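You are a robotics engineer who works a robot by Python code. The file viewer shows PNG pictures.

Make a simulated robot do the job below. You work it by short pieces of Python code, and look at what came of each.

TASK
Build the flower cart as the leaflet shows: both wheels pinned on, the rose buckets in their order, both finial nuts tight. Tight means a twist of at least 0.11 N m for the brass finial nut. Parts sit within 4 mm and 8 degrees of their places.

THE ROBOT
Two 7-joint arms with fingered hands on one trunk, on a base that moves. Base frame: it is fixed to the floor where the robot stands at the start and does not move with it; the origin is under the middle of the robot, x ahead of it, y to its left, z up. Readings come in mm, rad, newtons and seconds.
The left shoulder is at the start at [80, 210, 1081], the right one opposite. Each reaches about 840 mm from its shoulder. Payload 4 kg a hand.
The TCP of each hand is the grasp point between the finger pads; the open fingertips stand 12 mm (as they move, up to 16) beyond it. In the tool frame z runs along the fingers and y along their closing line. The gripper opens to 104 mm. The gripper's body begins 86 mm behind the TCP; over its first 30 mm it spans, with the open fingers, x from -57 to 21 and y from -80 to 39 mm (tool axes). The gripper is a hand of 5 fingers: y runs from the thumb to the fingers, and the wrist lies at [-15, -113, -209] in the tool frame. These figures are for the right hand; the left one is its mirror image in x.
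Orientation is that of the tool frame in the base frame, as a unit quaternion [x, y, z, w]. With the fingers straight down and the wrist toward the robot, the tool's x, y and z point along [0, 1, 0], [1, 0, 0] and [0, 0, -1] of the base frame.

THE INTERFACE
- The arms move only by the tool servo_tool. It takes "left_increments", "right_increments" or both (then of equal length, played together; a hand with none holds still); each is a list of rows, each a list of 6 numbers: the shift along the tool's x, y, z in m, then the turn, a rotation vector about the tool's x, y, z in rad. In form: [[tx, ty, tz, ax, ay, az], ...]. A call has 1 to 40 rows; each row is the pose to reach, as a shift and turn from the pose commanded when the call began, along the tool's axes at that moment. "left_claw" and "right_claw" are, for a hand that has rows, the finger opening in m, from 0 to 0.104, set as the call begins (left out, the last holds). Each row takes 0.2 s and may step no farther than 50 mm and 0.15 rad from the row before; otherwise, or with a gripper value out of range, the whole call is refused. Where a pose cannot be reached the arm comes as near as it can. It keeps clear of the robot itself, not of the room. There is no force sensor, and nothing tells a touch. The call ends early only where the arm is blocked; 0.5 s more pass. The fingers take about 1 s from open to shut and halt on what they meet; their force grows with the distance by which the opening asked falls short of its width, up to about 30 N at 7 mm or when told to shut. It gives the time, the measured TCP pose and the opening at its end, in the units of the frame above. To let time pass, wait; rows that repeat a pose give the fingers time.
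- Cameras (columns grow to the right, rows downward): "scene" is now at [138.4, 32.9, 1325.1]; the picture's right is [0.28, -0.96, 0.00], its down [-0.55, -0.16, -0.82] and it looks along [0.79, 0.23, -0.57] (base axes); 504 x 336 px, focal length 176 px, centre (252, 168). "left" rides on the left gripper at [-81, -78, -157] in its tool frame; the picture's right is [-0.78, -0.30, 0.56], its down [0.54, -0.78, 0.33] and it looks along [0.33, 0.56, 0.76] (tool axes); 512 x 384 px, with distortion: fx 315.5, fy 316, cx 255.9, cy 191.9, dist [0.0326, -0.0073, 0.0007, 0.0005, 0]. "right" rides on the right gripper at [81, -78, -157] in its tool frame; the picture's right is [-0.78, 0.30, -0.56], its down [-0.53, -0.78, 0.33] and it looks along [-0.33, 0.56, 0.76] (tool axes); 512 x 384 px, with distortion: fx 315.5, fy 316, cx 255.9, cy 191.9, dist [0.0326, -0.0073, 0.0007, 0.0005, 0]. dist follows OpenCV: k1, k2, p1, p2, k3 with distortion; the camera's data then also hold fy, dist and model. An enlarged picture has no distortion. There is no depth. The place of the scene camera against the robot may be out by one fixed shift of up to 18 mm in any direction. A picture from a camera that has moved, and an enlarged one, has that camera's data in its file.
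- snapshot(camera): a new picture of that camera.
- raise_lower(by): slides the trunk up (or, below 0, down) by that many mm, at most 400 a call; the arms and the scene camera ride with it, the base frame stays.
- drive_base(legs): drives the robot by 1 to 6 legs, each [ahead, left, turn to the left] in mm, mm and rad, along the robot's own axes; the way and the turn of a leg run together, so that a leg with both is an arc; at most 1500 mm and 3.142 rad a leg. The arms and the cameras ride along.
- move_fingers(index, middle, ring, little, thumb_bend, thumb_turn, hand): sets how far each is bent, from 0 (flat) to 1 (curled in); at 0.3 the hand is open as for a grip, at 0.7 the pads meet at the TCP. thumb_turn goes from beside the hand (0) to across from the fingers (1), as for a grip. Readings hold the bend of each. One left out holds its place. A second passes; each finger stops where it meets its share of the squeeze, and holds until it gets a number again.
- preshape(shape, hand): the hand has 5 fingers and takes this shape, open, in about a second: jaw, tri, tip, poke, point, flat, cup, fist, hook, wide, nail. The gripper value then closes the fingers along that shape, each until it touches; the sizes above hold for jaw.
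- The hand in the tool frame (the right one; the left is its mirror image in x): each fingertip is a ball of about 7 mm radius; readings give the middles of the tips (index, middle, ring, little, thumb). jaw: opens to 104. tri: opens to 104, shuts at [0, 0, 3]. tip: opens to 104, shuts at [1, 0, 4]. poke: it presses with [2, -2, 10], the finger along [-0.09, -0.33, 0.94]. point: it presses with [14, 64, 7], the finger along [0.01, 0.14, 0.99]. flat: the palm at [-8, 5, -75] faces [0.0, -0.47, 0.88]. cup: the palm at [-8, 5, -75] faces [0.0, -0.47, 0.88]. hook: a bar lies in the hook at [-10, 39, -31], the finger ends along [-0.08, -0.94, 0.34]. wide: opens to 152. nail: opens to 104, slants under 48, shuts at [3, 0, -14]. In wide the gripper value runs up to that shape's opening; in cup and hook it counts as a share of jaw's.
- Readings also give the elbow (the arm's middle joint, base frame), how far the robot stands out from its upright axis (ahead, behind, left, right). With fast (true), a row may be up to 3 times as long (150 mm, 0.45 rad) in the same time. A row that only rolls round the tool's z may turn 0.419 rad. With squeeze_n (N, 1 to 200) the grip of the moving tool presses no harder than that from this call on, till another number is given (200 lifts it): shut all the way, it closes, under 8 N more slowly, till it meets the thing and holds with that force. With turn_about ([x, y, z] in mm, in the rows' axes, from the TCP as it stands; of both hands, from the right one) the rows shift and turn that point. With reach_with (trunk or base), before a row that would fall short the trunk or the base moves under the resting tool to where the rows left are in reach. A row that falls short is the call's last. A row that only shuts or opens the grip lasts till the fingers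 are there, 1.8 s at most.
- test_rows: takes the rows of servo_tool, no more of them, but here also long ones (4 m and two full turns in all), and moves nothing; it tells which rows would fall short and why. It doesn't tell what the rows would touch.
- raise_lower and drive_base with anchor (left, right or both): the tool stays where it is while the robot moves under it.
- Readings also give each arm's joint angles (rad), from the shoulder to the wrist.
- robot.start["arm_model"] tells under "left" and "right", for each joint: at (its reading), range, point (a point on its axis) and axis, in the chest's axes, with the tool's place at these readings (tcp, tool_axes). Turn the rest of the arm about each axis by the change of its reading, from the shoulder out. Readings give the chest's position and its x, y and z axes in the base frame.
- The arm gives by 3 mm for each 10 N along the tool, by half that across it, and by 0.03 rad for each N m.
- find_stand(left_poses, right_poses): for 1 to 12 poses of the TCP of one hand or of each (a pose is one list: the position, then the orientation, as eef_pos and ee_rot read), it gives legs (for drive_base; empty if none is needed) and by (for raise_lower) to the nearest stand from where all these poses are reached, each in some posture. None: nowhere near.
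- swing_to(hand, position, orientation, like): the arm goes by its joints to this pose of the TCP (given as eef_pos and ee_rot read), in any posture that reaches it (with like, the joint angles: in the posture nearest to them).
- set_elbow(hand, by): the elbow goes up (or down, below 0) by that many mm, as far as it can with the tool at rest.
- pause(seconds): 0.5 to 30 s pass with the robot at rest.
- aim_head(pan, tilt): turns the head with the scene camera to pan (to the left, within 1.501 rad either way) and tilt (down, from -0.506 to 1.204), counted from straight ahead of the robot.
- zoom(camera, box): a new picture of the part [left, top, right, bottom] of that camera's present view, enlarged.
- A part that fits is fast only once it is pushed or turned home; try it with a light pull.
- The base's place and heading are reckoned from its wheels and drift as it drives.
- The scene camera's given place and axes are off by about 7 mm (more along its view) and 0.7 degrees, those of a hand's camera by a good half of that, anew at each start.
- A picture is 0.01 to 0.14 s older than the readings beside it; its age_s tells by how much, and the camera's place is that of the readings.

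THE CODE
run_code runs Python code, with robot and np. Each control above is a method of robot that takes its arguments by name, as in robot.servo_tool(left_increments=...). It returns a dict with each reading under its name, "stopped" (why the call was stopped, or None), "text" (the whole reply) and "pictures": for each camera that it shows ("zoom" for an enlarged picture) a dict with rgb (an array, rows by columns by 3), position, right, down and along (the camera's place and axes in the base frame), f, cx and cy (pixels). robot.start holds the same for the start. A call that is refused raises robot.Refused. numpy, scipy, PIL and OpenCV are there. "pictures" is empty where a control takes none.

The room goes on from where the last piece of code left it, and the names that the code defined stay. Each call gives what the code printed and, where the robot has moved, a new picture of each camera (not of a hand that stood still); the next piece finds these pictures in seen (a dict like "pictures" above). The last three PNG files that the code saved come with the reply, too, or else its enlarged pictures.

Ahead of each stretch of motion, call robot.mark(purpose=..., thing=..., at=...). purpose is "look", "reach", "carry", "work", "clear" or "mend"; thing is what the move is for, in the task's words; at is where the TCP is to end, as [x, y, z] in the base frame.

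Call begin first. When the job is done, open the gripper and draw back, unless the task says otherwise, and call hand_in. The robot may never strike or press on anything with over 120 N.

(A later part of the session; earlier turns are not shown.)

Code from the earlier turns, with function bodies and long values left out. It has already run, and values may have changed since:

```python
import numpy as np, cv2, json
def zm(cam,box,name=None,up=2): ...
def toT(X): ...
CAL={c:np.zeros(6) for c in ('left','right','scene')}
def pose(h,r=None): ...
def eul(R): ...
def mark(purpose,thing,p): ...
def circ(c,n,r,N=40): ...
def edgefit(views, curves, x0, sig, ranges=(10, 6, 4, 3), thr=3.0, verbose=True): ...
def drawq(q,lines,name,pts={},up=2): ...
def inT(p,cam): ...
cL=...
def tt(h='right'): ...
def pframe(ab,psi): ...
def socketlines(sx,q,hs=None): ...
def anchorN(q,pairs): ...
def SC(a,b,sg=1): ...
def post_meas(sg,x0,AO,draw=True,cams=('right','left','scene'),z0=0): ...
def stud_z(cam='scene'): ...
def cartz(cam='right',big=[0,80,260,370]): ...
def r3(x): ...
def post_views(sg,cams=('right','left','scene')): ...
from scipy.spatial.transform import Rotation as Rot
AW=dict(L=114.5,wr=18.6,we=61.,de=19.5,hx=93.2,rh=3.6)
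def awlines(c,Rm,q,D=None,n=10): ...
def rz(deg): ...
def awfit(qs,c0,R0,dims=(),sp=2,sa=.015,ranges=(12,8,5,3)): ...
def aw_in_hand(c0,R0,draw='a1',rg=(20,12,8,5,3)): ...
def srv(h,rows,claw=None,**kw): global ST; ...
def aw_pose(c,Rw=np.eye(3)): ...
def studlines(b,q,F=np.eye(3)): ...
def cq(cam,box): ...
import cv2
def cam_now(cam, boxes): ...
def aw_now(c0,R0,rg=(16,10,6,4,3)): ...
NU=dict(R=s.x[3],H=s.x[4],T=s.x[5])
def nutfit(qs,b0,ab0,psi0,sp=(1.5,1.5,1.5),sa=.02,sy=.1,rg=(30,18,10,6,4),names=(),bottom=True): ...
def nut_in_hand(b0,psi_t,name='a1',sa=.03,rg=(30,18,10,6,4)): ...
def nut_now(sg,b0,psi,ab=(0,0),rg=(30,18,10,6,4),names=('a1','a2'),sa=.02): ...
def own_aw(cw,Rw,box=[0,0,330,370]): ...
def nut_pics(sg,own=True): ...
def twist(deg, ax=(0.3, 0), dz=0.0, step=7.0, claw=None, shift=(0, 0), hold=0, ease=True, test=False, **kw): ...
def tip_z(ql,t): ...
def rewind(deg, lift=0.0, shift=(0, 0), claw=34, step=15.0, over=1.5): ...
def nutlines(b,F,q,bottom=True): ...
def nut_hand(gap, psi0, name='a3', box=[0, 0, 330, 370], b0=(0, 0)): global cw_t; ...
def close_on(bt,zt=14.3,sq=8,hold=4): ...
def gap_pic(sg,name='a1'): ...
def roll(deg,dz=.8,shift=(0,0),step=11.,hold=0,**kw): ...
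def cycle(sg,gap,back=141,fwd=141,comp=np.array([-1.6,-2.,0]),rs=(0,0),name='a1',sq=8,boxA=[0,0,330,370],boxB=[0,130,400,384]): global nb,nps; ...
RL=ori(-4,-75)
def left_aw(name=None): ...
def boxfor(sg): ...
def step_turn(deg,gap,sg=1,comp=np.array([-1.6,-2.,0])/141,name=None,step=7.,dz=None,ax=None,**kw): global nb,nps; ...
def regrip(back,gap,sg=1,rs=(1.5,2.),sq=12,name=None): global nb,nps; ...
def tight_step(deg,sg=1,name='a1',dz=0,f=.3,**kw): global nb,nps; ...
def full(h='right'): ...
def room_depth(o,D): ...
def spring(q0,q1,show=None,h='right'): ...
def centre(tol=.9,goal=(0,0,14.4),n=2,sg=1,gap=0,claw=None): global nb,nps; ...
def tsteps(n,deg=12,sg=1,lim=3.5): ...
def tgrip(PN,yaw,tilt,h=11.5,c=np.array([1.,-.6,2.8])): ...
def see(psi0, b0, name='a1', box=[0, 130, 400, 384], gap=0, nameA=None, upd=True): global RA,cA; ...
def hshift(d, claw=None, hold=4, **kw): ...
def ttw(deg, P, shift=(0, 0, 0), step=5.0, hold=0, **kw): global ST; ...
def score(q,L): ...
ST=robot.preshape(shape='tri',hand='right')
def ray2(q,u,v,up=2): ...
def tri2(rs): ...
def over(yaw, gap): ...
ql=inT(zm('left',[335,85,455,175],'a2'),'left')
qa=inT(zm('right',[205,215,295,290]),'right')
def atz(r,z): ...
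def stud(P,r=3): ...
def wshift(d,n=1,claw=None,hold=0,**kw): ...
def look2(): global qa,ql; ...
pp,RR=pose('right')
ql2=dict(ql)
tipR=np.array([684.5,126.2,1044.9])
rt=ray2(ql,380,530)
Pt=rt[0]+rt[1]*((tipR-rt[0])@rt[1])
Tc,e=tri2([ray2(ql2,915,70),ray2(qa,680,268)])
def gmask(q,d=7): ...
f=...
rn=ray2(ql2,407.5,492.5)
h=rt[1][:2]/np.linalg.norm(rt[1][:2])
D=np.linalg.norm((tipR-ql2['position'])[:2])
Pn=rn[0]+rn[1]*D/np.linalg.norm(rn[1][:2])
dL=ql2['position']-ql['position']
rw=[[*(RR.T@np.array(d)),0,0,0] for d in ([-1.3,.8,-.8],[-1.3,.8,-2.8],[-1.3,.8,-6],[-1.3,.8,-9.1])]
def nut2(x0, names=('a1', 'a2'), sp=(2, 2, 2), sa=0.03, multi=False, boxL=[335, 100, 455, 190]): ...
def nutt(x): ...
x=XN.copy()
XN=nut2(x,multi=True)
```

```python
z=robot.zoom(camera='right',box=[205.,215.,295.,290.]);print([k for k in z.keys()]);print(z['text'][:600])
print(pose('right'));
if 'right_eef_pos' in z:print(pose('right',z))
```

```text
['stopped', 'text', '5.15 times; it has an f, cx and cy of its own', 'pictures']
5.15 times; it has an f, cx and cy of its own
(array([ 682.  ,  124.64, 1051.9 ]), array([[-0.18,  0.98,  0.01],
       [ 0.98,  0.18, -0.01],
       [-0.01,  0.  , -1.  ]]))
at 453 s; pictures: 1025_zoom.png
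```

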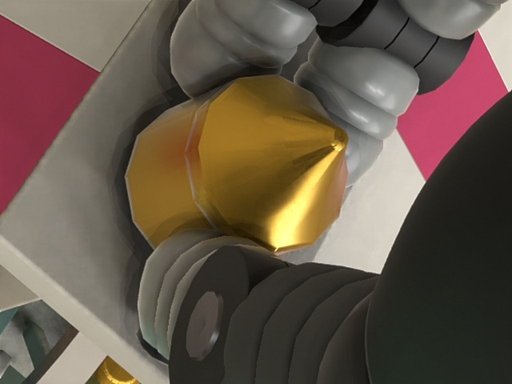

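```python
s=robot.snapshot(camera='right');print(list(s.keys()));P=s['pictures']['right']
Rb=Rot.from_quat(ST['right_ee_rot']).as_matrix();pb=np.array(ST['right_eef_pos'])
print(Rb.T@(np.array(P['position'])-pb),Rb.T@P['right'],Rb.T@P['down'],Rb.T@P['along'],P.get('age_s'))
print(P['position'],z['pictures']['zoom']['position'],seen['right']['position'] if 'right' in seen else None,CAL['right'])
if 'right_eef_pos' in s:print(pose('right',s))
t=robot.test_rows(right_increments=[[0.]*6]);print(list(t.keys()))
```

```text
['stopped', 'text', 'taken', 'pictures']
[  81.62  -74.87 -156.88] [-0.78  0.3  -0.56] [-0.53 -0.78  0.33] [-0.33  0.55  0.76] 0.054
[ 469.3  410.4 1207.7] [ 469.3  410.4 1207.7] [ 469.3  410.4 1207.7] [ 2.34  0.29 -2.59 -0.    0.    0.  ]
['stopped', 'text', 'every row is in reach', 'right fingertips at the last pose, as now bent (base frame)', 'pictures']
at 453 s; pictures: scene
```

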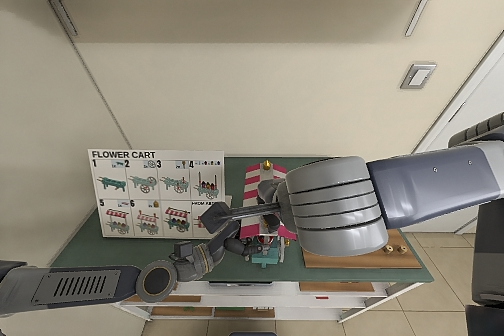

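```python
BOXN=[205,215,295,290]
def camR(q):return np.array([q['right'],q['down'],q['along']]).T
qa=inT(zm('right',BOXN),'right');pp,RR=pose('right');MC=camR(qa).T@RR
CC=np.array([81.,-78,-157])+RR.T@(qa['position']-toT(np.array(P['position'])))
def toolof(qa):
    Rt=camR(qa)@MC;return qa['position']-Rt@CC,Rt
def fitn(q,x0,sig,rg=((30,20,12,8,5),(8,5,3))):
    x=np.array(x0,float)
    for rgs in rg:
        F0=pframe(x[3:5],x[5]);loc=[(l-x[:3])@F0 for l in nutlines(x[:3],F0,q)+[circ(x[:3]+F0[:,2]*NU['T'],F0[:,2],1.05,12)]]
        f=lambda x,q:[x[:3]+l@pframe(x[3:5],x[5]).T for l in loc]
        x=edgefit([q],f,x,sig,rgs,verbose=False)
    return x,f(x,q)
def nutL_(z0,psi,name='a2'):
    ql=inT(zm('left',[335,100,455,190]),'left');ql['position']=ql['position']+dL;ql['mask']=gmask(ql)
    x,L=fitn(ql,np.r_[XL[:2],z0,0,0,np.radians(psi)],[1,1,2,.004,.004,.01])
    h=(x[:2]-ql['position'][:2]);D=np.linalg.norm(h);D0=np.linalg.norm(tipR[:2]-ql['position'][:2]);z=ql['position'][2]+(x[2]-ql['position'][2])*D0/D
    if name:drawq(ql,L,name)
    print('left: nut',x[:3],'z at stud range',round(z,2),'cam',ql['position']);return z,x
def nutR_(z,psi,name='a1',b0=(0,0)):
    qa=inT(zm('right',BOXN),'right');pt,Rt=toolof(qa);p=pose('right')[0];zt=p[2]-z;best=None
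    for dps in (0,10,-10):
        x,L=fitn(qa,np.r_[pt+Rt@[b0[0],b0[1],zt],0,0,np.radians(psi+dps)],[2,2,.25,.006,.006,.1]);sc=score(qa,L)
        if best is None or sc>best[0]:best=(sc,x,L)
    sc,x,L=best;bt=Rt.T@(x[:3]-pt);ps=psi+(np.degrees(x[5])-psi+15)%30-15
    if name:drawq(qa,L,name)
    print('right: nut in tool',bt,'turn',round(ps,1),'vs hand',round((ps-eul(Rt)[0])%30,1),'hand',eul(Rt).round(1),'score',round(sc));return bt,ps
XL=XN.copy();ZN,XL=nutL_(1038.3,30);nb,PS=nutR_(ZN,28)
```

```text
left: nut [ 683.82  128.4  1038.63] z at stud range 1038.05 cam [ 616.9   264.34 1077.12]
right: nut in tool [ 0.69 -1.08 11.87] turn 30.0 vs hand 19.7 hand [10.2 -0.5  0.3] score 98
at 453 s; pictures: a2.png, a1.png
```

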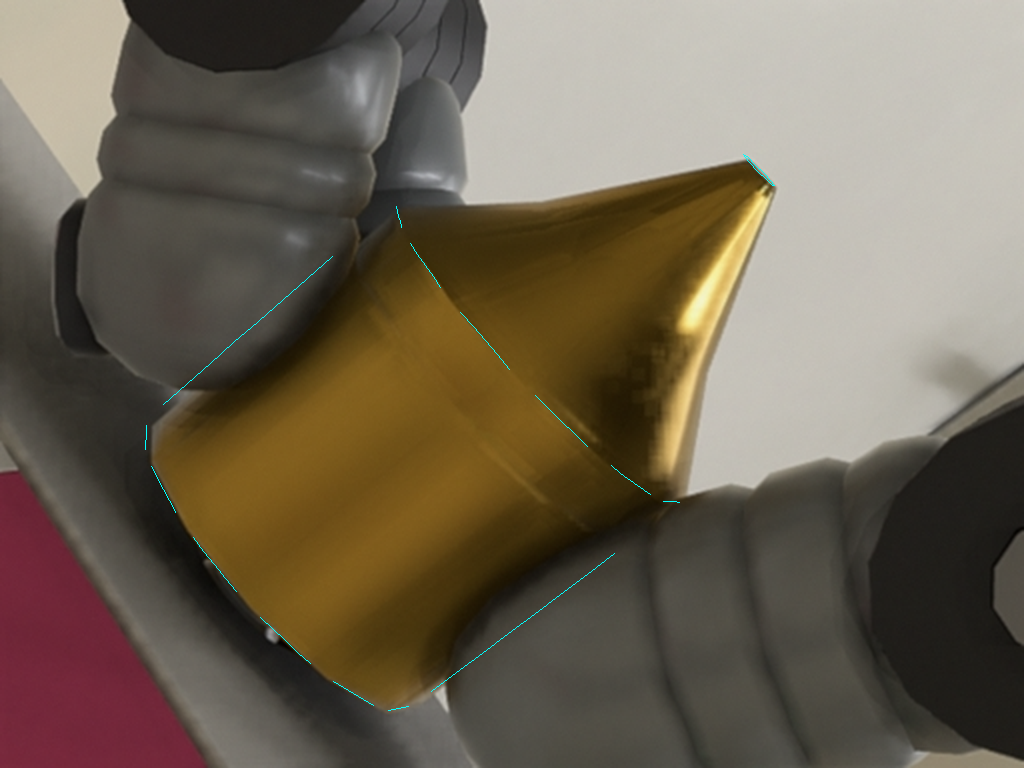

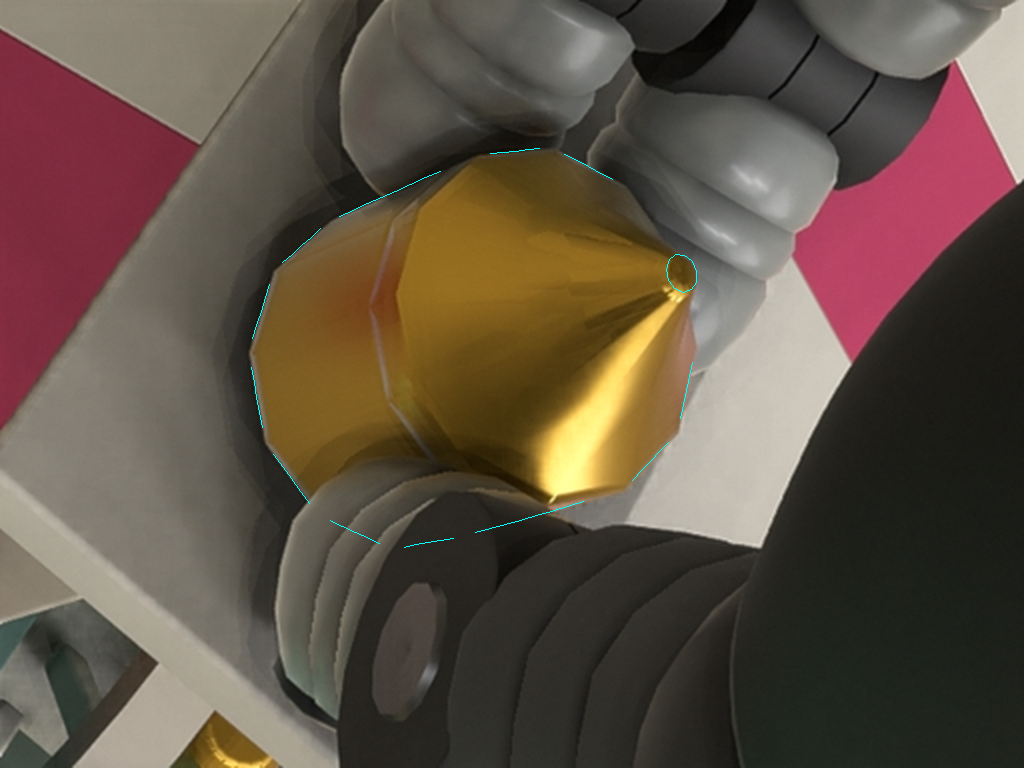

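```python
NU={k:float(v)*1.011 for k,v in NU.items()}
def nutR_(z,psi,name='a1',b0=(0,0)):
    qa=inT(zm('right',BOXN),'right');pt,Rt=toolof(qa);p=pose('right')[0];zt=p[2]-z;best=None
    for dps in (0,10,-10):
        x,L=fitn(qa,np.r_[pt+Rt@[b0[0],b0[1],zt],0,0,np.radians(psi+dps)],[2,2,.06,.006,.006,.1]);sc=score(qa,L)
        if best is None or sc>best[0]:best=(sc,x,L)
    sc,x,L=best;bt=Rt.T@(x[:3]-pt);ps=psi+(np.degrees(x[5])-psi+15)%30-15
    if name:drawq(qa,L,name)
    print('right: nut in tool',bt,'turn',round(ps,1),'vs hand',round((ps-eul(Rt)[0])%30,1),'hand',eul(Rt).round(1),'score',round(sc));return bt,ps
ZN,XL=nutL_(1038.1,30,None);nb,PS=nutR_(ZN,30,None);NB0=nb.copy()
s=pose('right')[1].T@np.array([.5,.5,0]);rewind(140,lift=.6,shift=s[:2],claw=35);print(tt())
ZN2,XL=nutL_(ZN,PS);nb,PS=nutR_(ZN,PS)
```

```text
left: nut [ 684.56  126.93 1038.2 ] z at stud range 1038.04 cam [ 616.9   264.34 1077.12]
right: nut in tool [-0.2  -0.13 13.84] turn 33.9 vs hand 23.6 hand [10.2 -0.5  0.3] score 100
right [ 683.7  127.2 1051.4] [150.4   0.3  -0.2] w 34.4 stopped None
[[8.6, 23.7, 4.4], [-8.5, 25.4, 3.7], [0.9, -25.3, 2.8]]
left: nut [ 684.29  126.19 1038.23] z at stud range 1038.21 cam [ 616.81  264.38 1076.91]
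right: nut in tool [-0.65  0.11 13.35] turn 30.1 vs hand 29.7 hand [150.4   0.2   0.1] score 114
at 457 s; pictures: scene, right, a2.png, a1.png
```

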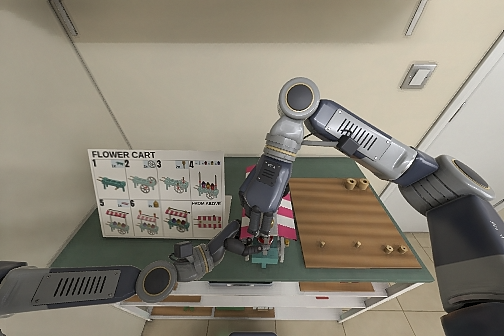

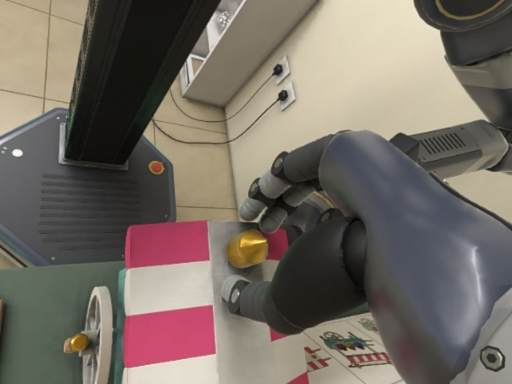

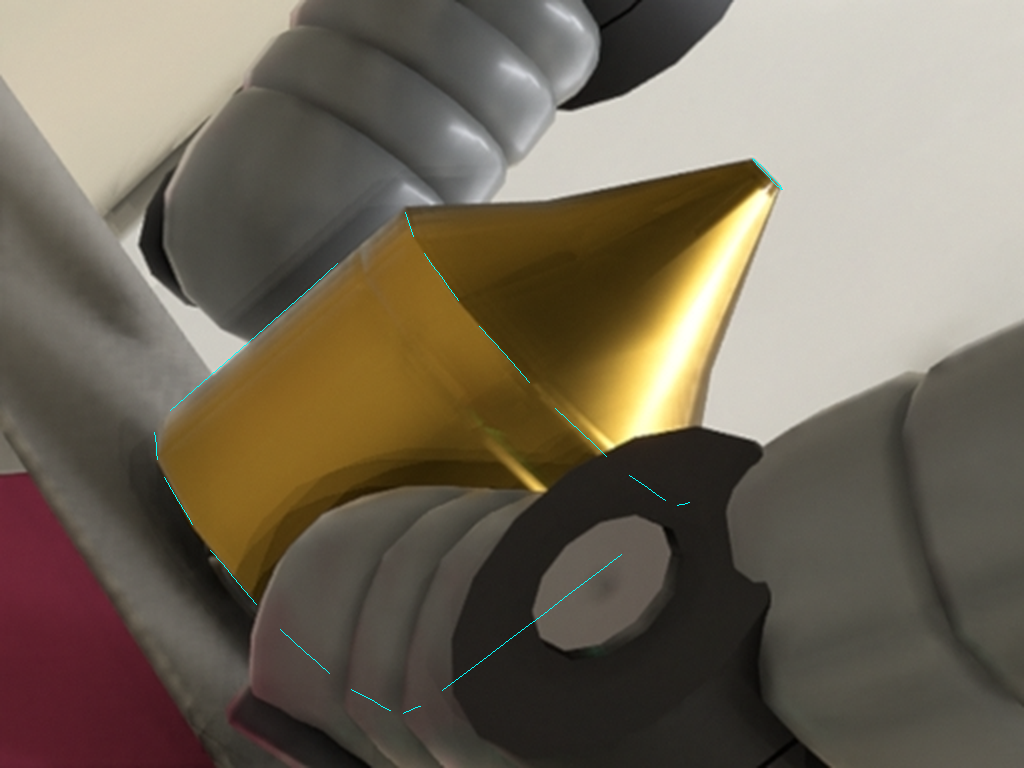

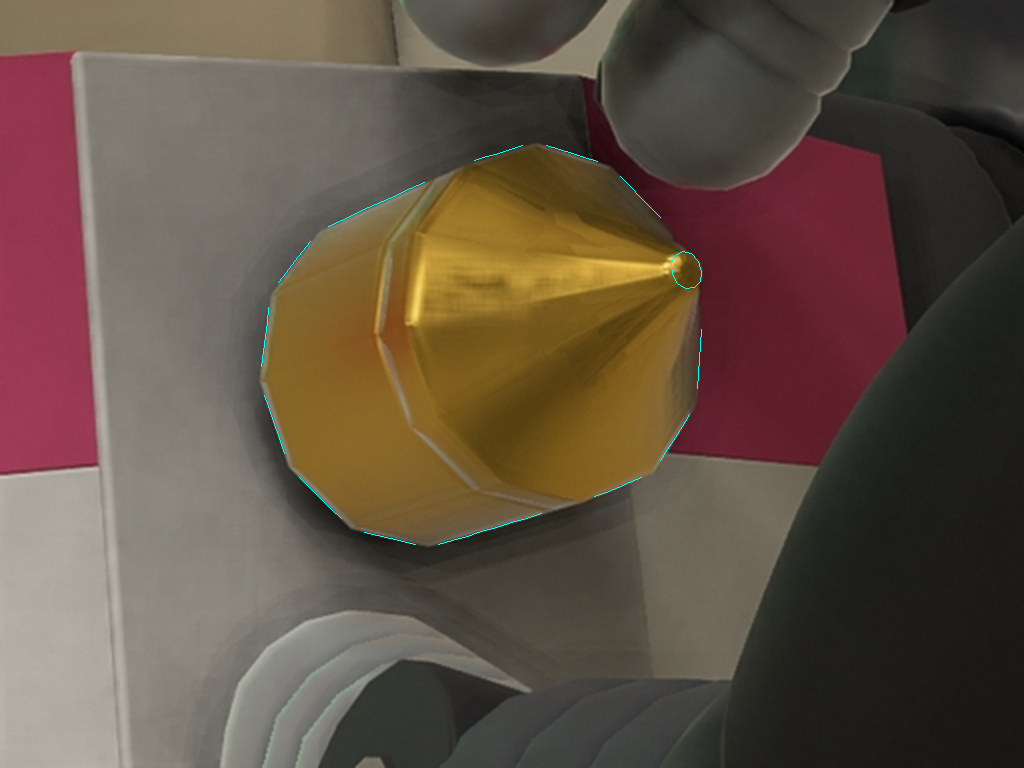

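```python
LOGF=[(0,ZN2)]
def cl(sq=8,zt=14.2,k=.8):
    global nb,PS
    d=(nb-[-.1,-.3,zt])*[k,k,1];d[:2]*=np.abs(d[:2])>.4
    srv('right',[[*d,0,0,0]]*4,claw=0,squeeze_n=sq);print(tt());nb,PS=nutR_(ZN,PS,None,b0=nb[:2]-d[:2])
def stroke(deg=140,dz=.6):
    global nb,PS,ZN,XL
    assert np.hypot(*nb[:2])<3.5,nb
    y0=eul(pose('right')[1])[0];p0=PS
    twist(deg,ax=np.clip(nb[:2],-1.5,1.5),dz=dz,step=8.4);print(tt())
    ZN,XL=nutL_(ZN-deg/360,PS-deg);nb,PS=nutR_(ZN,PS-deg,b0=nb[:2]);lag=PS-(p0-deg);LOGF.append((deg,ZN,lag));print('LAG',round(lag,1));return lag
def back(deg=140):
    global nb,PS
    s=pose('right')[1].T@np.array([0,0,0.]);rewind(deg,lift=.6,shift=s[:2],claw=35);nb,PS=nutR_(ZN,PS,None)
    assert np.hypot(*nb[:2])<4.5 and abs(nb[2]-14.2)<3.5,nb
cl();stroke();back();cl();stroke();print(LOGF)
```

```text
right [ 684.4  127.1 1051.4] [150.2   0.4  -0.1] w 14.0 stopped None
[[8.1, 13.4, 4.3], [-8.7, 11.1, 4.4], [-0.0, -17.2, 3.2]]
right: nut in tool [-0.62 -0.32 13.34] turn 29.9 vs hand 29.9 hand [150.    0.3   0. ] score 97
right [ 684.3  127.2 1050.6] [ 9.9 -0.1  0.1] w 13.5 stopped None
[[7.9, 11.6, 3.9], [-9.4, 9.7, 3.7], [-1.1, -16.7, 3.5]]
left: nut [ 685.84  129.88 1038.25] z at stud range 1037.56 cam [ 617.93  266.73 1077.21]
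right: nut in tool [-0.61 -1.17 13.04] turn -104.8 vs hand 5.3 hand [ 9.9 -0.3  0.2] score 100
LAG 5.3
right [ 683.5  129.4 1051.3] [150.3   0.2  -0.2] w 35.0 stopped None
right: nut in tool [ 1.15  0.3  13.74] turn -104.9 vs hand 14.9 hand [150.2   0.2   0.1] score 118
right [ 684.1  127.7 1052.1] [150.2   0.2  -0.2] w 13.2 stopped None
[[8.6, 13.5, 4.0], [-8.2, 10.4, 5.1], [-0.2, -18.8, 3.1]]
right: nut in tool [ 0.59 -1.85 14.54] turn -104.1 vs hand 15.7 hand [150.2   0.2   0.1] score 105
right [ 685.1  126.9 1052.7] [10.4  0.   0.3] w 12.4 stopped None
[[8.6, 13.5, 4.0], [-9.1, 10.7, 4.5], [-0.3, -14.7, 3.3]]
left: nut [ 687.98  129.87 1038.28] z at stud range 1037.84 cam [ 618.32  266.89 1076.81]
right: nut in tool [-0.1   0.02 14.87] turn -238.0 vs hand 21.6 hand [10.3 -0.1  0.3] score 99
LAG 6.1
[(0, np.float64(1038.2061332776348)), (140, np.float64(1037.5581603406404), np.float64(5.300361796217473)), (140, np.float64(1037.839392731694), np.float64(6.108371235263007))]
at 472 s; pictures: scene, right, a2.png, a1.png
```

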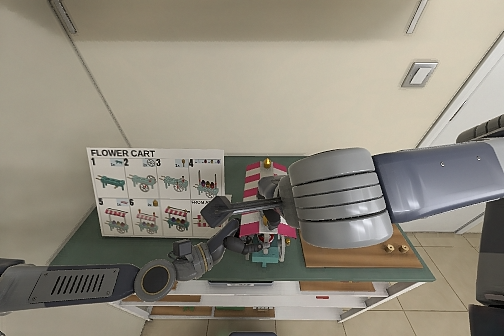

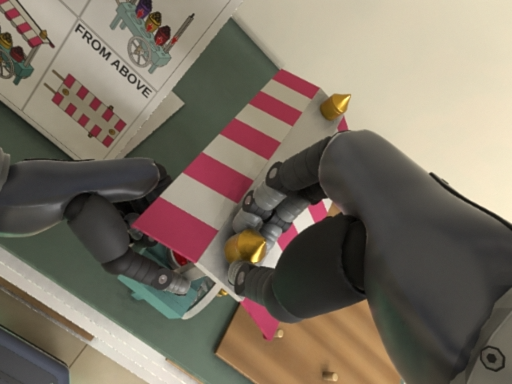

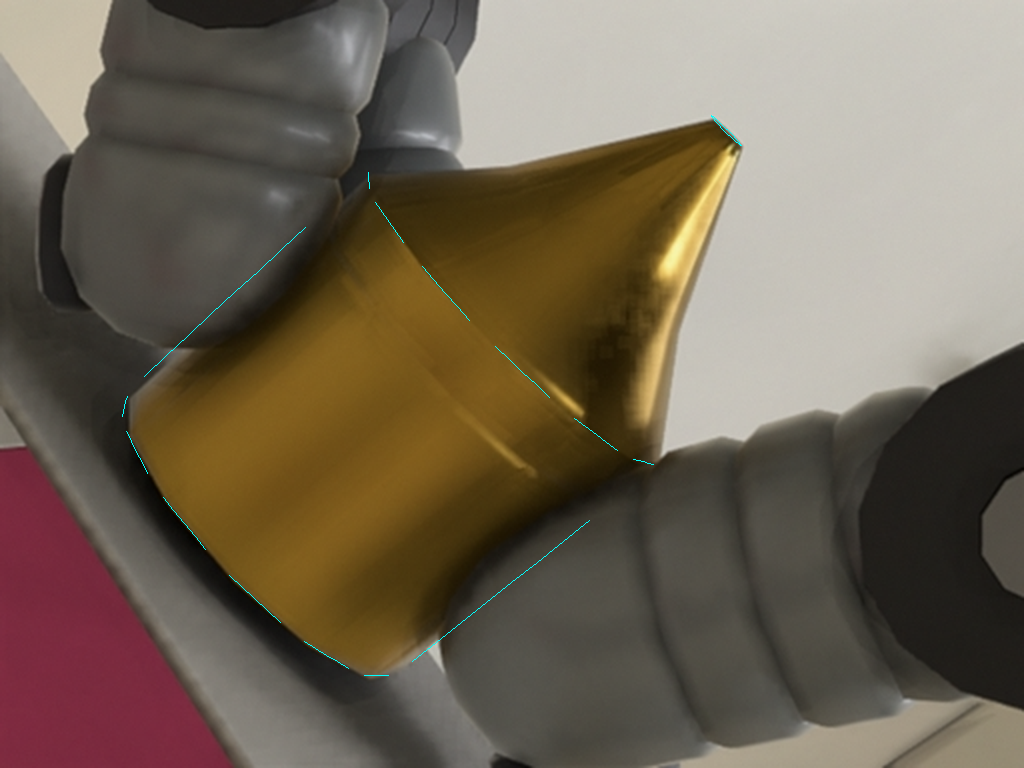

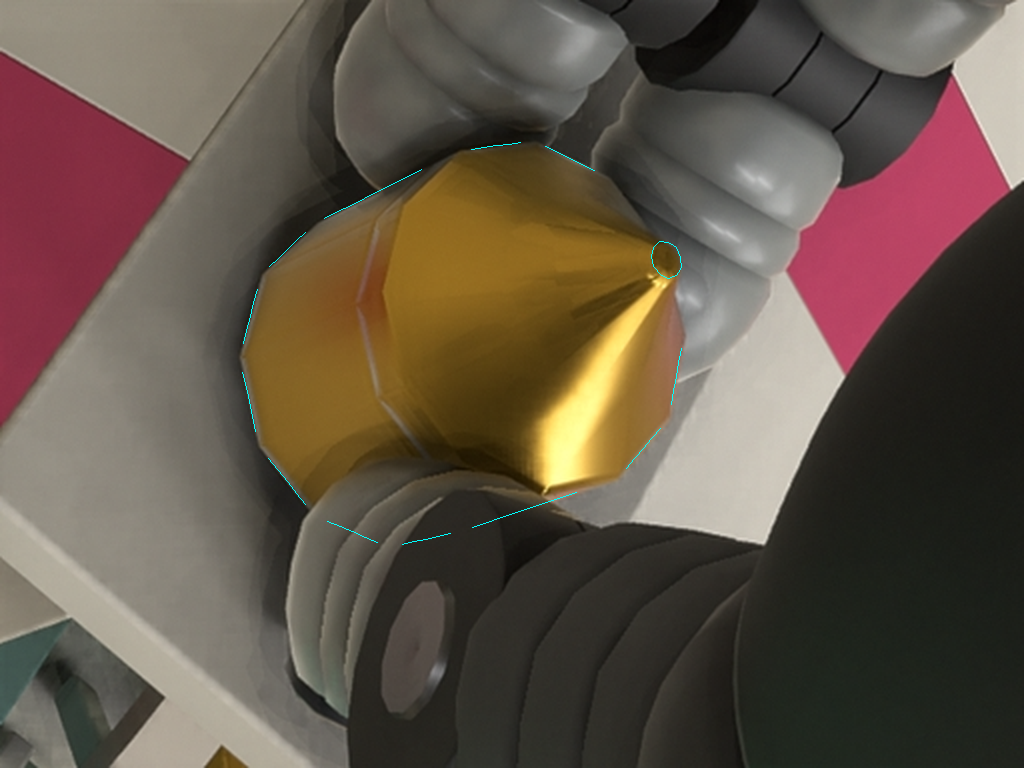

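```python
def awvis(c,Rm,n=10):
    D=AW;L,wr,we,de=D['L'],D['wr'],D['we'],D['de'];s=-1;out=[]
    out.append(np.linspace([-L+40,s*wr,0],[L-2,s*wr,0],54));out.append(np.linspace([-L+40,s*we,-de],[L-2,s*we,-de],54))
    out.append(np.linspace([-L+40,wr,0],[L-50,wr,0],30))
    for k in range(2,9):
        x=-L+k*2*L/9;out.append(np.linspace([x,s*(wr+2),-de*2/(we-wr)],[x,s*(we-2),-de*(1-2/(we-wr))],n))
    return [c+l@Rm.T for l in out]
def gapL(psi,g0,name='a2',nameA=None):
    qb=inT(zm('left',[150,0,440,310]),'left');ql=inT(zm('left',[335,100,455,190]),'left');ql['mask']=gmask(ql)
    global cL,RL
    f=lambda x,q:awvis(x[:3],Rot.from_rotvec(x[3:]).as_matrix()@RL)
    x=edgefit([qb],f,np.r_[cL,0,0,0],[3,3,3,.01,.01,.01],(16,10,5,3),verbose=False);c=x[:3];Rm=Rot.from_rotvec(x[3:]).as_matrix()@RL
    if nameA:drawq(qb,awvis(c,Rm),nameA)
    cL=c;hole=c+Rm@[93.4,0,0]
    xn,L=fitn(ql,np.r_[hole+[0,.5,g0],0,0,np.radians(psi)],[1,1,2,.004,.004,.01])
    o=ql['position'];k=np.linalg.norm((hole-o)[:2])/np.linalg.norm((xn[:3]-o)[:2]);b=o+(xn[:3]-o)*k
    # the near edge of the ridge in the enlarged picture refines the level
    ql.pop('mask');g=lambda x,q:[l+[0,0,x[0]] for l in awvis(c,Rm)[:1]]
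    dz=edgefit([ql],lambda x,q:[np.linspace(c+Rm@[60,-AW['wr'],x[0]],c+Rm@[112,-AW['wr'],x[0]],60)],[0.],[1.],(8,5,3),verbose=False)[0]
    if name:drawq(ql,L+[np.linspace(c+Rm@[60,-AW['wr'],dz],c+Rm@[112,-AW['wr'],dz],2)],name)
    gp=(b-hole)@Rm[:,2];print('gap',round(gp,2),'(edge',round(dz,2),') side',np.round((b-hole)[:2],1),'awning',c,np.degrees(Rot.from_matrix(Rm@rz(180).T).as_rotvec()).round(2));return gp
cL=np.array([777.5,125,1035.6]);RL=rz(179.2)
GP=gapL(PS,2,nameA='a1')
```

```text
gap 1.55 (edge 0.05 ) side [1.3 0.7] awning [ 780.35  123.64 1035.73] [-0.28 -0.01 -1.28]
at 472 s; pictures: a1.png, a2.png
```

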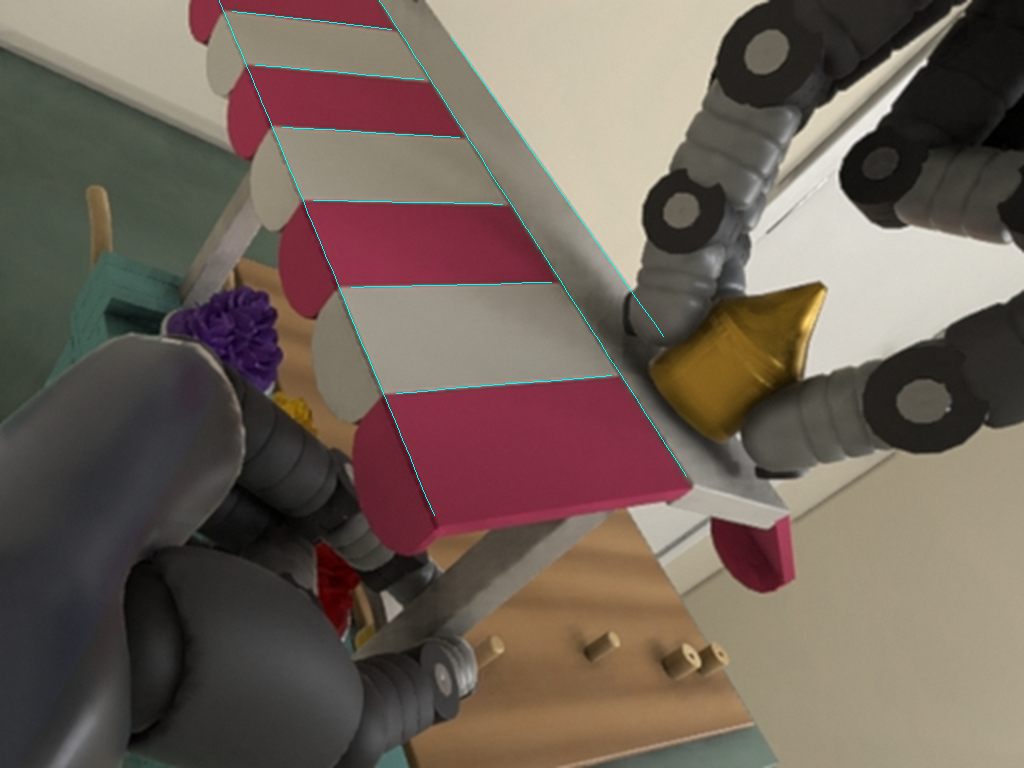

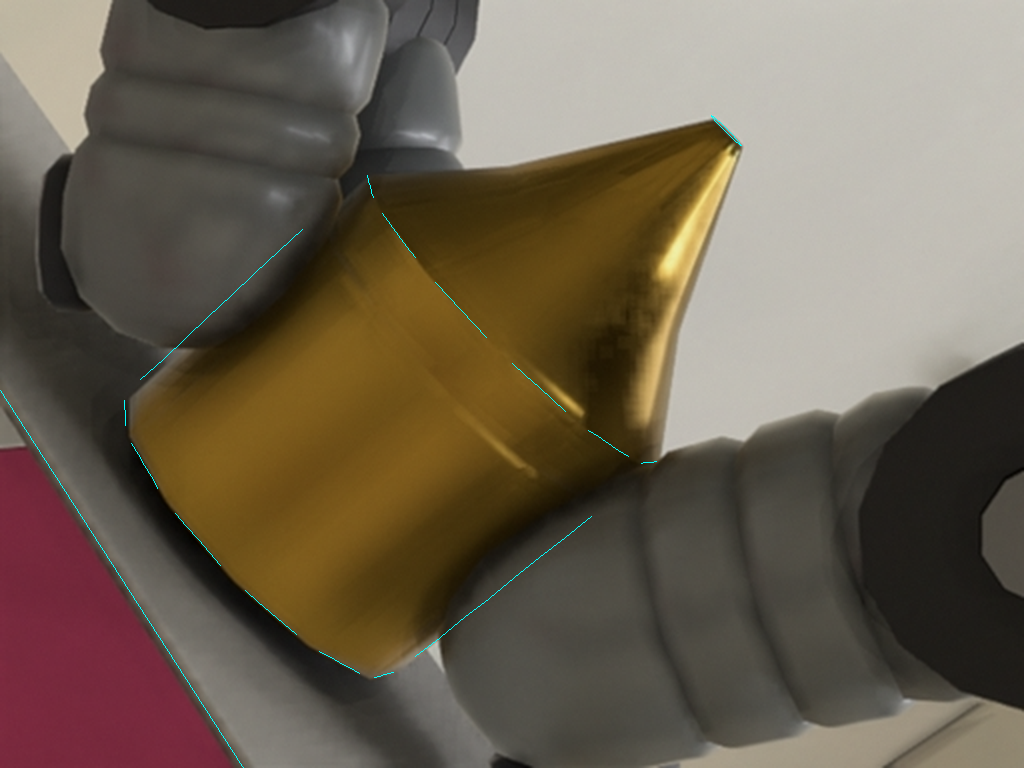

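```python
ZN=1035.7+GP
def stroke(deg=140,dz=.6,step=8.4):
    global nb,PS,ZN,GP
    assert np.hypot(*nb[:2])<3.5,nb
    p0=PS
    twist(deg,ax=np.clip(nb[:2],-1.5,1.5),dz=dz,step=step);print(tt())
    GP=gapL(PS-deg,max(GP-deg/360,0));ZN=1035.7+GP;nb,PS=nutR_(ZN,PS-deg+4,b0=nb[:2]);lag=PS-(p0-deg);LOGF.append((deg,round(GP,2),round(lag,1)));print('LAG',round(lag,1));return lag
for k in range(2):
    back();cl();stroke()
print(LOGF)
```

```text
right [ 684.9  126.8 1052.7] [150.2   0.   -0. ] w 35.3 stopped None
right: nut in tool [-0.43  1.56 15.42] turn -239.8 vs hand 30.0 hand [150.2   0.1   0.3] score 117
right [ 684.7  126.2 1050.7] [150.1   0.1   0.1] w 14.9 stopped None
[[9.0, 12.8, 4.0], [-9.6, 13.0, 3.9], [-0.1, -17.2, 3.4]]
right: nut in tool [-0.44 -0.25 13.45] turn -239.1 vs hand 0.8 hand [150.1   0.    0.1] score 98
right [ 685.7  127.3 1051.4] [ 9.9 -0.2  0.3] w 12.8 stopped None
[[9.0, 12.8, 4.0], [-8.7, 11.3, 4.1], [0.2, -15.8, 3.6]]
gap 0.76 (edge 0.02 ) side [1.  0.5] awning [ 780.45  123.28 1035.65] [-0.31  0.02 -1.19]
right: nut in tool [-1.52  0.75 14.94] turn -374.0 vs hand 6.1 hand [ 9.9 -0.4  0.4] score 99
LAG 5.1
right [ 685.9  126.7 1051. ] [149.9   0.2   0.1] w 34.1 stopped None
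right: nut in tool [-0.38  2.4  12.91] turn -375.1 vs hand 15.0 hand [149.9   0.2   0. ] score 115
right [ 684.6  127.  1050.3] [149.8   0.2   0.1] w 14.2 stopped None
[[8.5, 12.6, 3.8], [-8.3, 11.7, 3.9], [0.1, -16.8, 3.3]]
right: nut in tool [ 0.04 -1.42 13.86] turn -375.6 vs hand 14.4 hand [149.9   0.2   0.1] score 96
right [ 685.8  127.5 1050.7] [9.9 0.1 0.4] w 14.2 stopped None
[[8.9, 13.1, 2.8], [-9.7, 12.4, 2.9], [-1.7, -14.1, 2.9]]
gap -0.24 (edge 0.01 ) side [1.8 0.9] awning [ 780.66  123.48 1035.85] [-0.3   0.17 -1.58]
right: nut in tool [-1.41  0.5  15.24] turn -506.9 vs hand 23.2 hand [ 9.9 -0.1  0.3] score 90
LAG 8.7
[(0, np.float64(1038.2061332776348)), (140, np.float64(1037.5581603406404), np.float64(5.300361796217473)), (140, np.float64(1037.839392731694), np.float64(6.108371235263007)), (140, np.float64(0.76), np.float64(5.1)), (140, np.float64(-0.24), np.float64(8.7))]
at 491 s; pictures: scene, a2.png, a1.png
```

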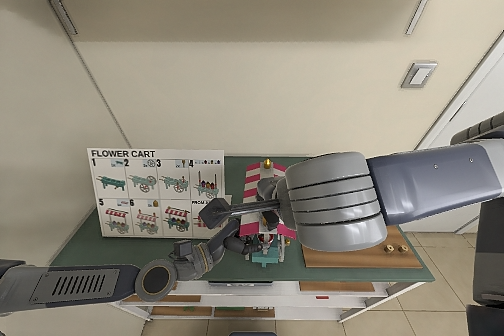

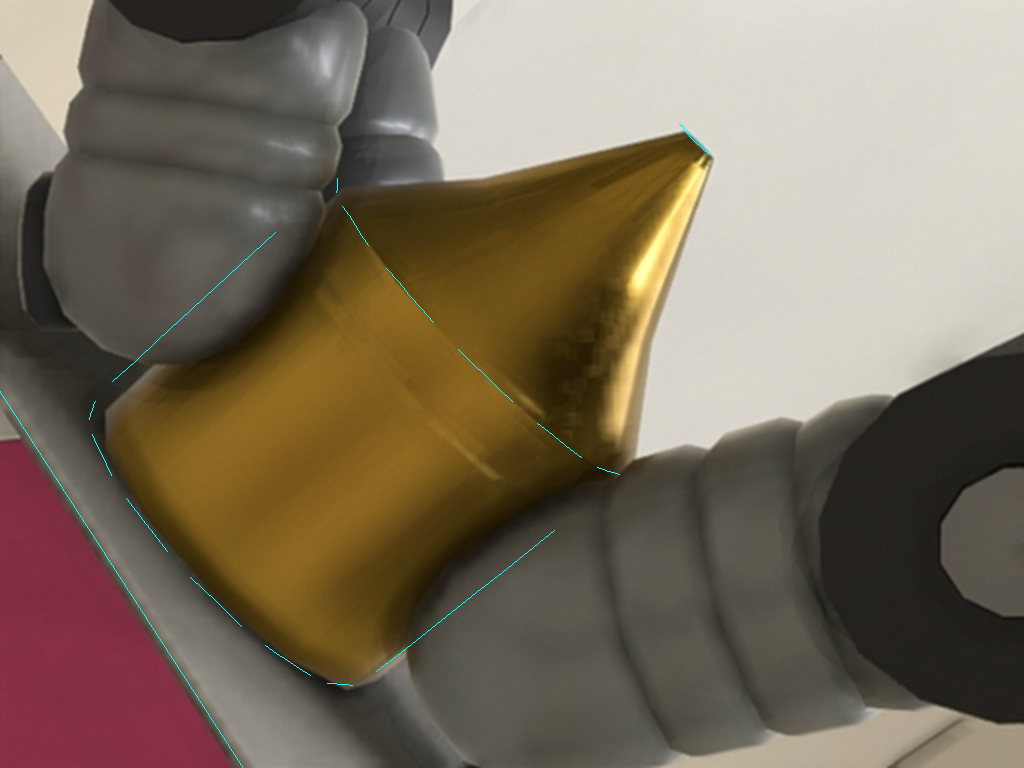

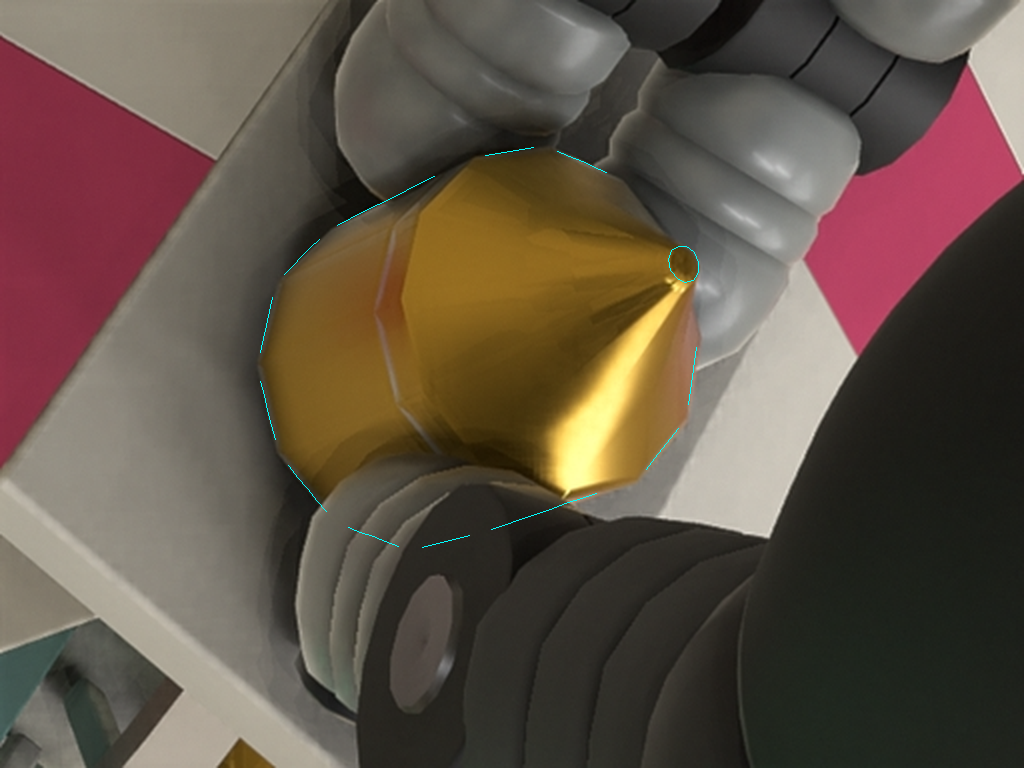

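```python
GP=.3;ZN=1035.7+GP
back()
GP=gapL(PS,.3);_=zm('left',[340,140,400,185],'a3');nb,PS=nutR_(1035.7+GP,PS)
```

```text
right [ 686.1  127.3 1051.7] [150.    0.4  -0.3] w 35.9 stopped None
right: nut in tool [ 0.41  1.8  15.68] turn -509.7 vs hand 0.3 hand [150.    0.3  -0.1] score 114
gap 0.91 (edge -0.24 ) side [0.7 0.4] awning [ 778.11  121.63 1034.69] [ 0.11 -0.22 -1.55]
right: nut in tool [ 0.63  1.54 15.09] turn -510.2 vs hand 29.7 hand [150.    0.3  -0.1] score 114
at 495 s; pictures: scene, right, a2.png, a3.png, a1.png
```

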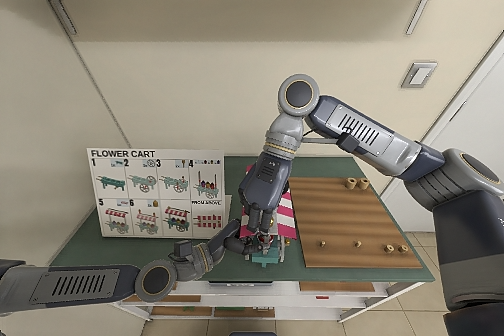

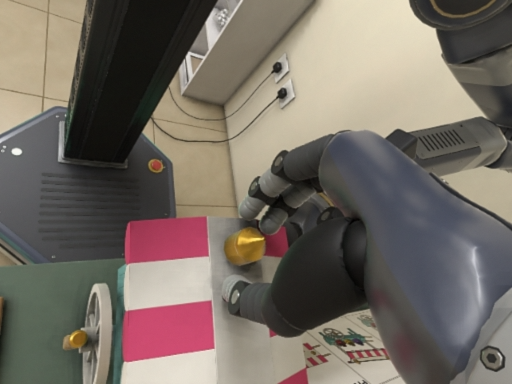

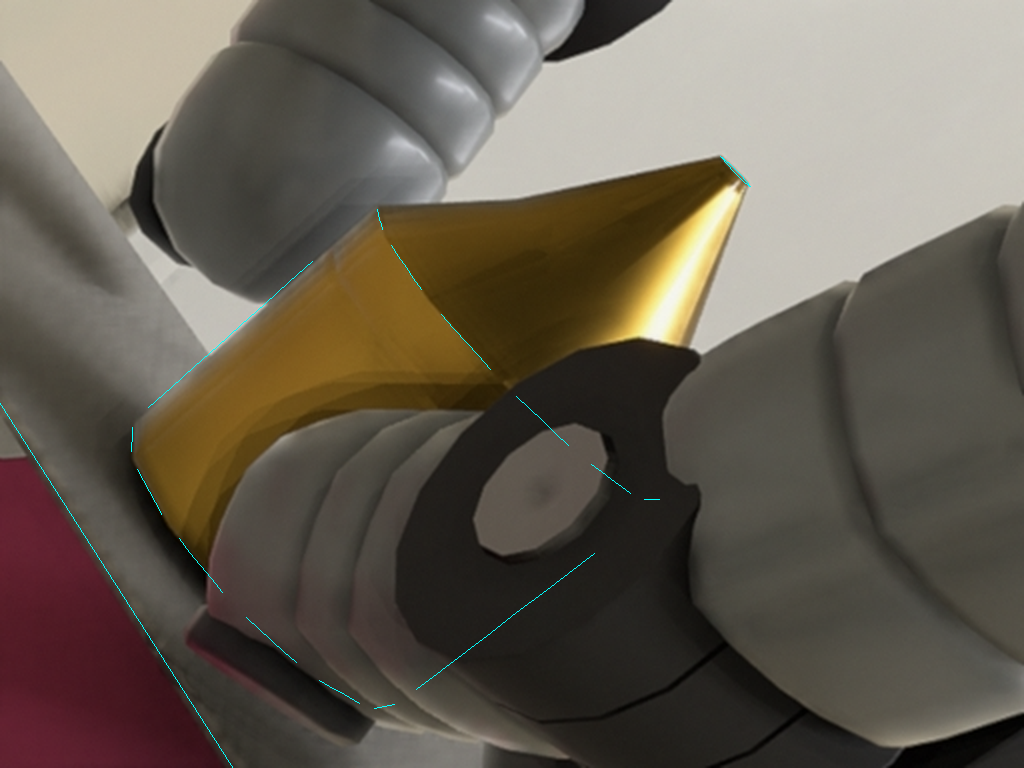

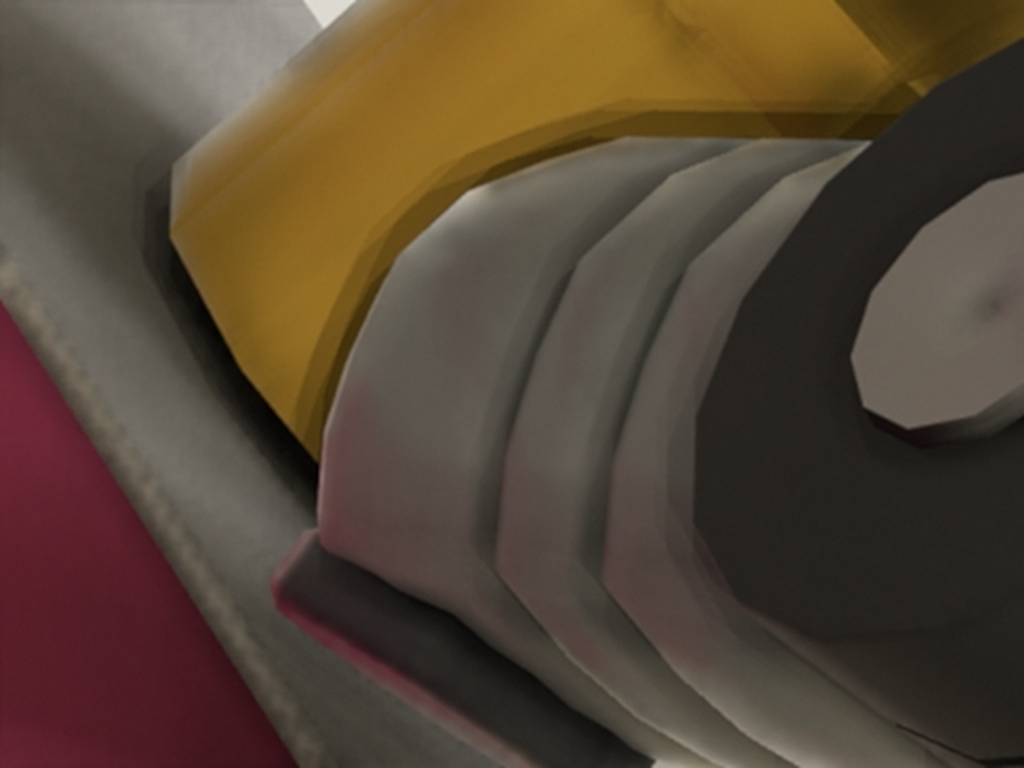

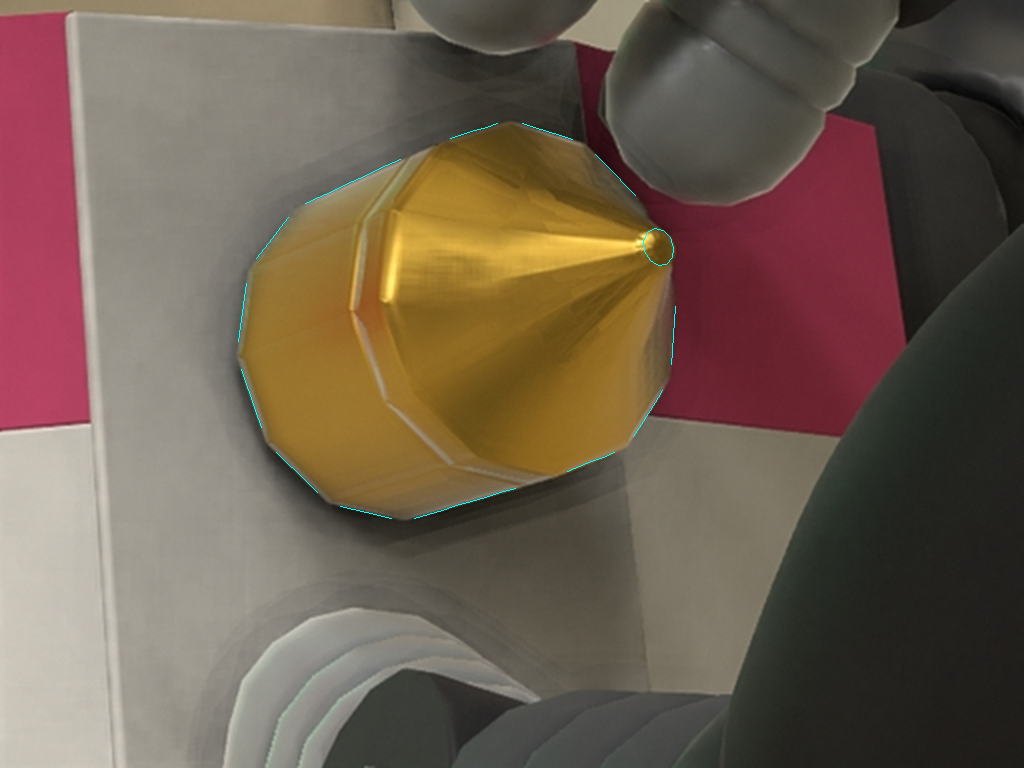

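```python
ZN=1035.7+.9
def stroke(deg=140,dz=.5,step=8.4):
    global nb,PS,ZN,GP
    assert np.hypot(*nb[:2])<3.5,nb
    p0=PS
    twist(deg,ax=np.clip(nb[:2],-1.5,1.5),dz=dz,step=step);print(tt())
    GP=gapL(PS-deg,max(ZN-1035.7-deg/360,0));ZN=max(ZN-deg/360,1035.5);nb,PS=nutR_(ZN,PS-deg+4,b0=nb[:2]);lag=PS-(p0-deg);LOGF.append((deg,round(GP,2),round(lag,1)));print('LAG',round(lag,1));return lag
cl();lag=stroke()
T=np.array(tt());print('skew',(T[0,0]+T[1,0])/2-T[2,0])
back();GP=gapL(PS,.5);_=zm('left',[340,140,400,185],'a3')
```

```text
right [ 685.3  129.6 1051.1] [150.    0.4  -0.3] w 9.3 stopped None
[[9.6, 13.4, 5.4], [-8.0, 11.1, 5.1], [0.2, -16.5, 4.7]]
right: nut in tool [ 0.91 -1.02 14.51] turn -509.5 vs hand 0.5 hand [150.    0.3  -0.2] score 97
right [ 686.4  125.9 1050.6] [10.1 -0.2 -0. ] w 9.9 stopped None
[[8.5, 12.2, 5.5], [-8.0, 10.1, 4.1], [-1.3, -16.0, 2.5]]
gap -0.29 (edge 0.07 ) side [0.6 0.3] awning [ 779.09  121.87 1034.71] [-0.05 -0.19 -1.66]
right: nut in tool [ 0.24 -0.83 14.4 ] turn -645.1 vs hand 4.7 hand [10.2 -0.1  0.2] score 97
LAG 4.4
skew 1.55
right [ 686.7  126.  1050.8] [150.2   0.2  -0.1] w 34.3 stopped None
right: nut in tool [-0.43  1.81 14.6 ] turn -644.9 vs hand 15.0 hand [150.1   0.1   0. ] score 112
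gap 0.52 (edge -0.45 ) side [0.7 0.3] awning [ 778.27  121.43 1034.66] [ 0.08 -0.22 -1.55]
at 504 s; pictures: scene, a1.png, a2.png, a3.png
```

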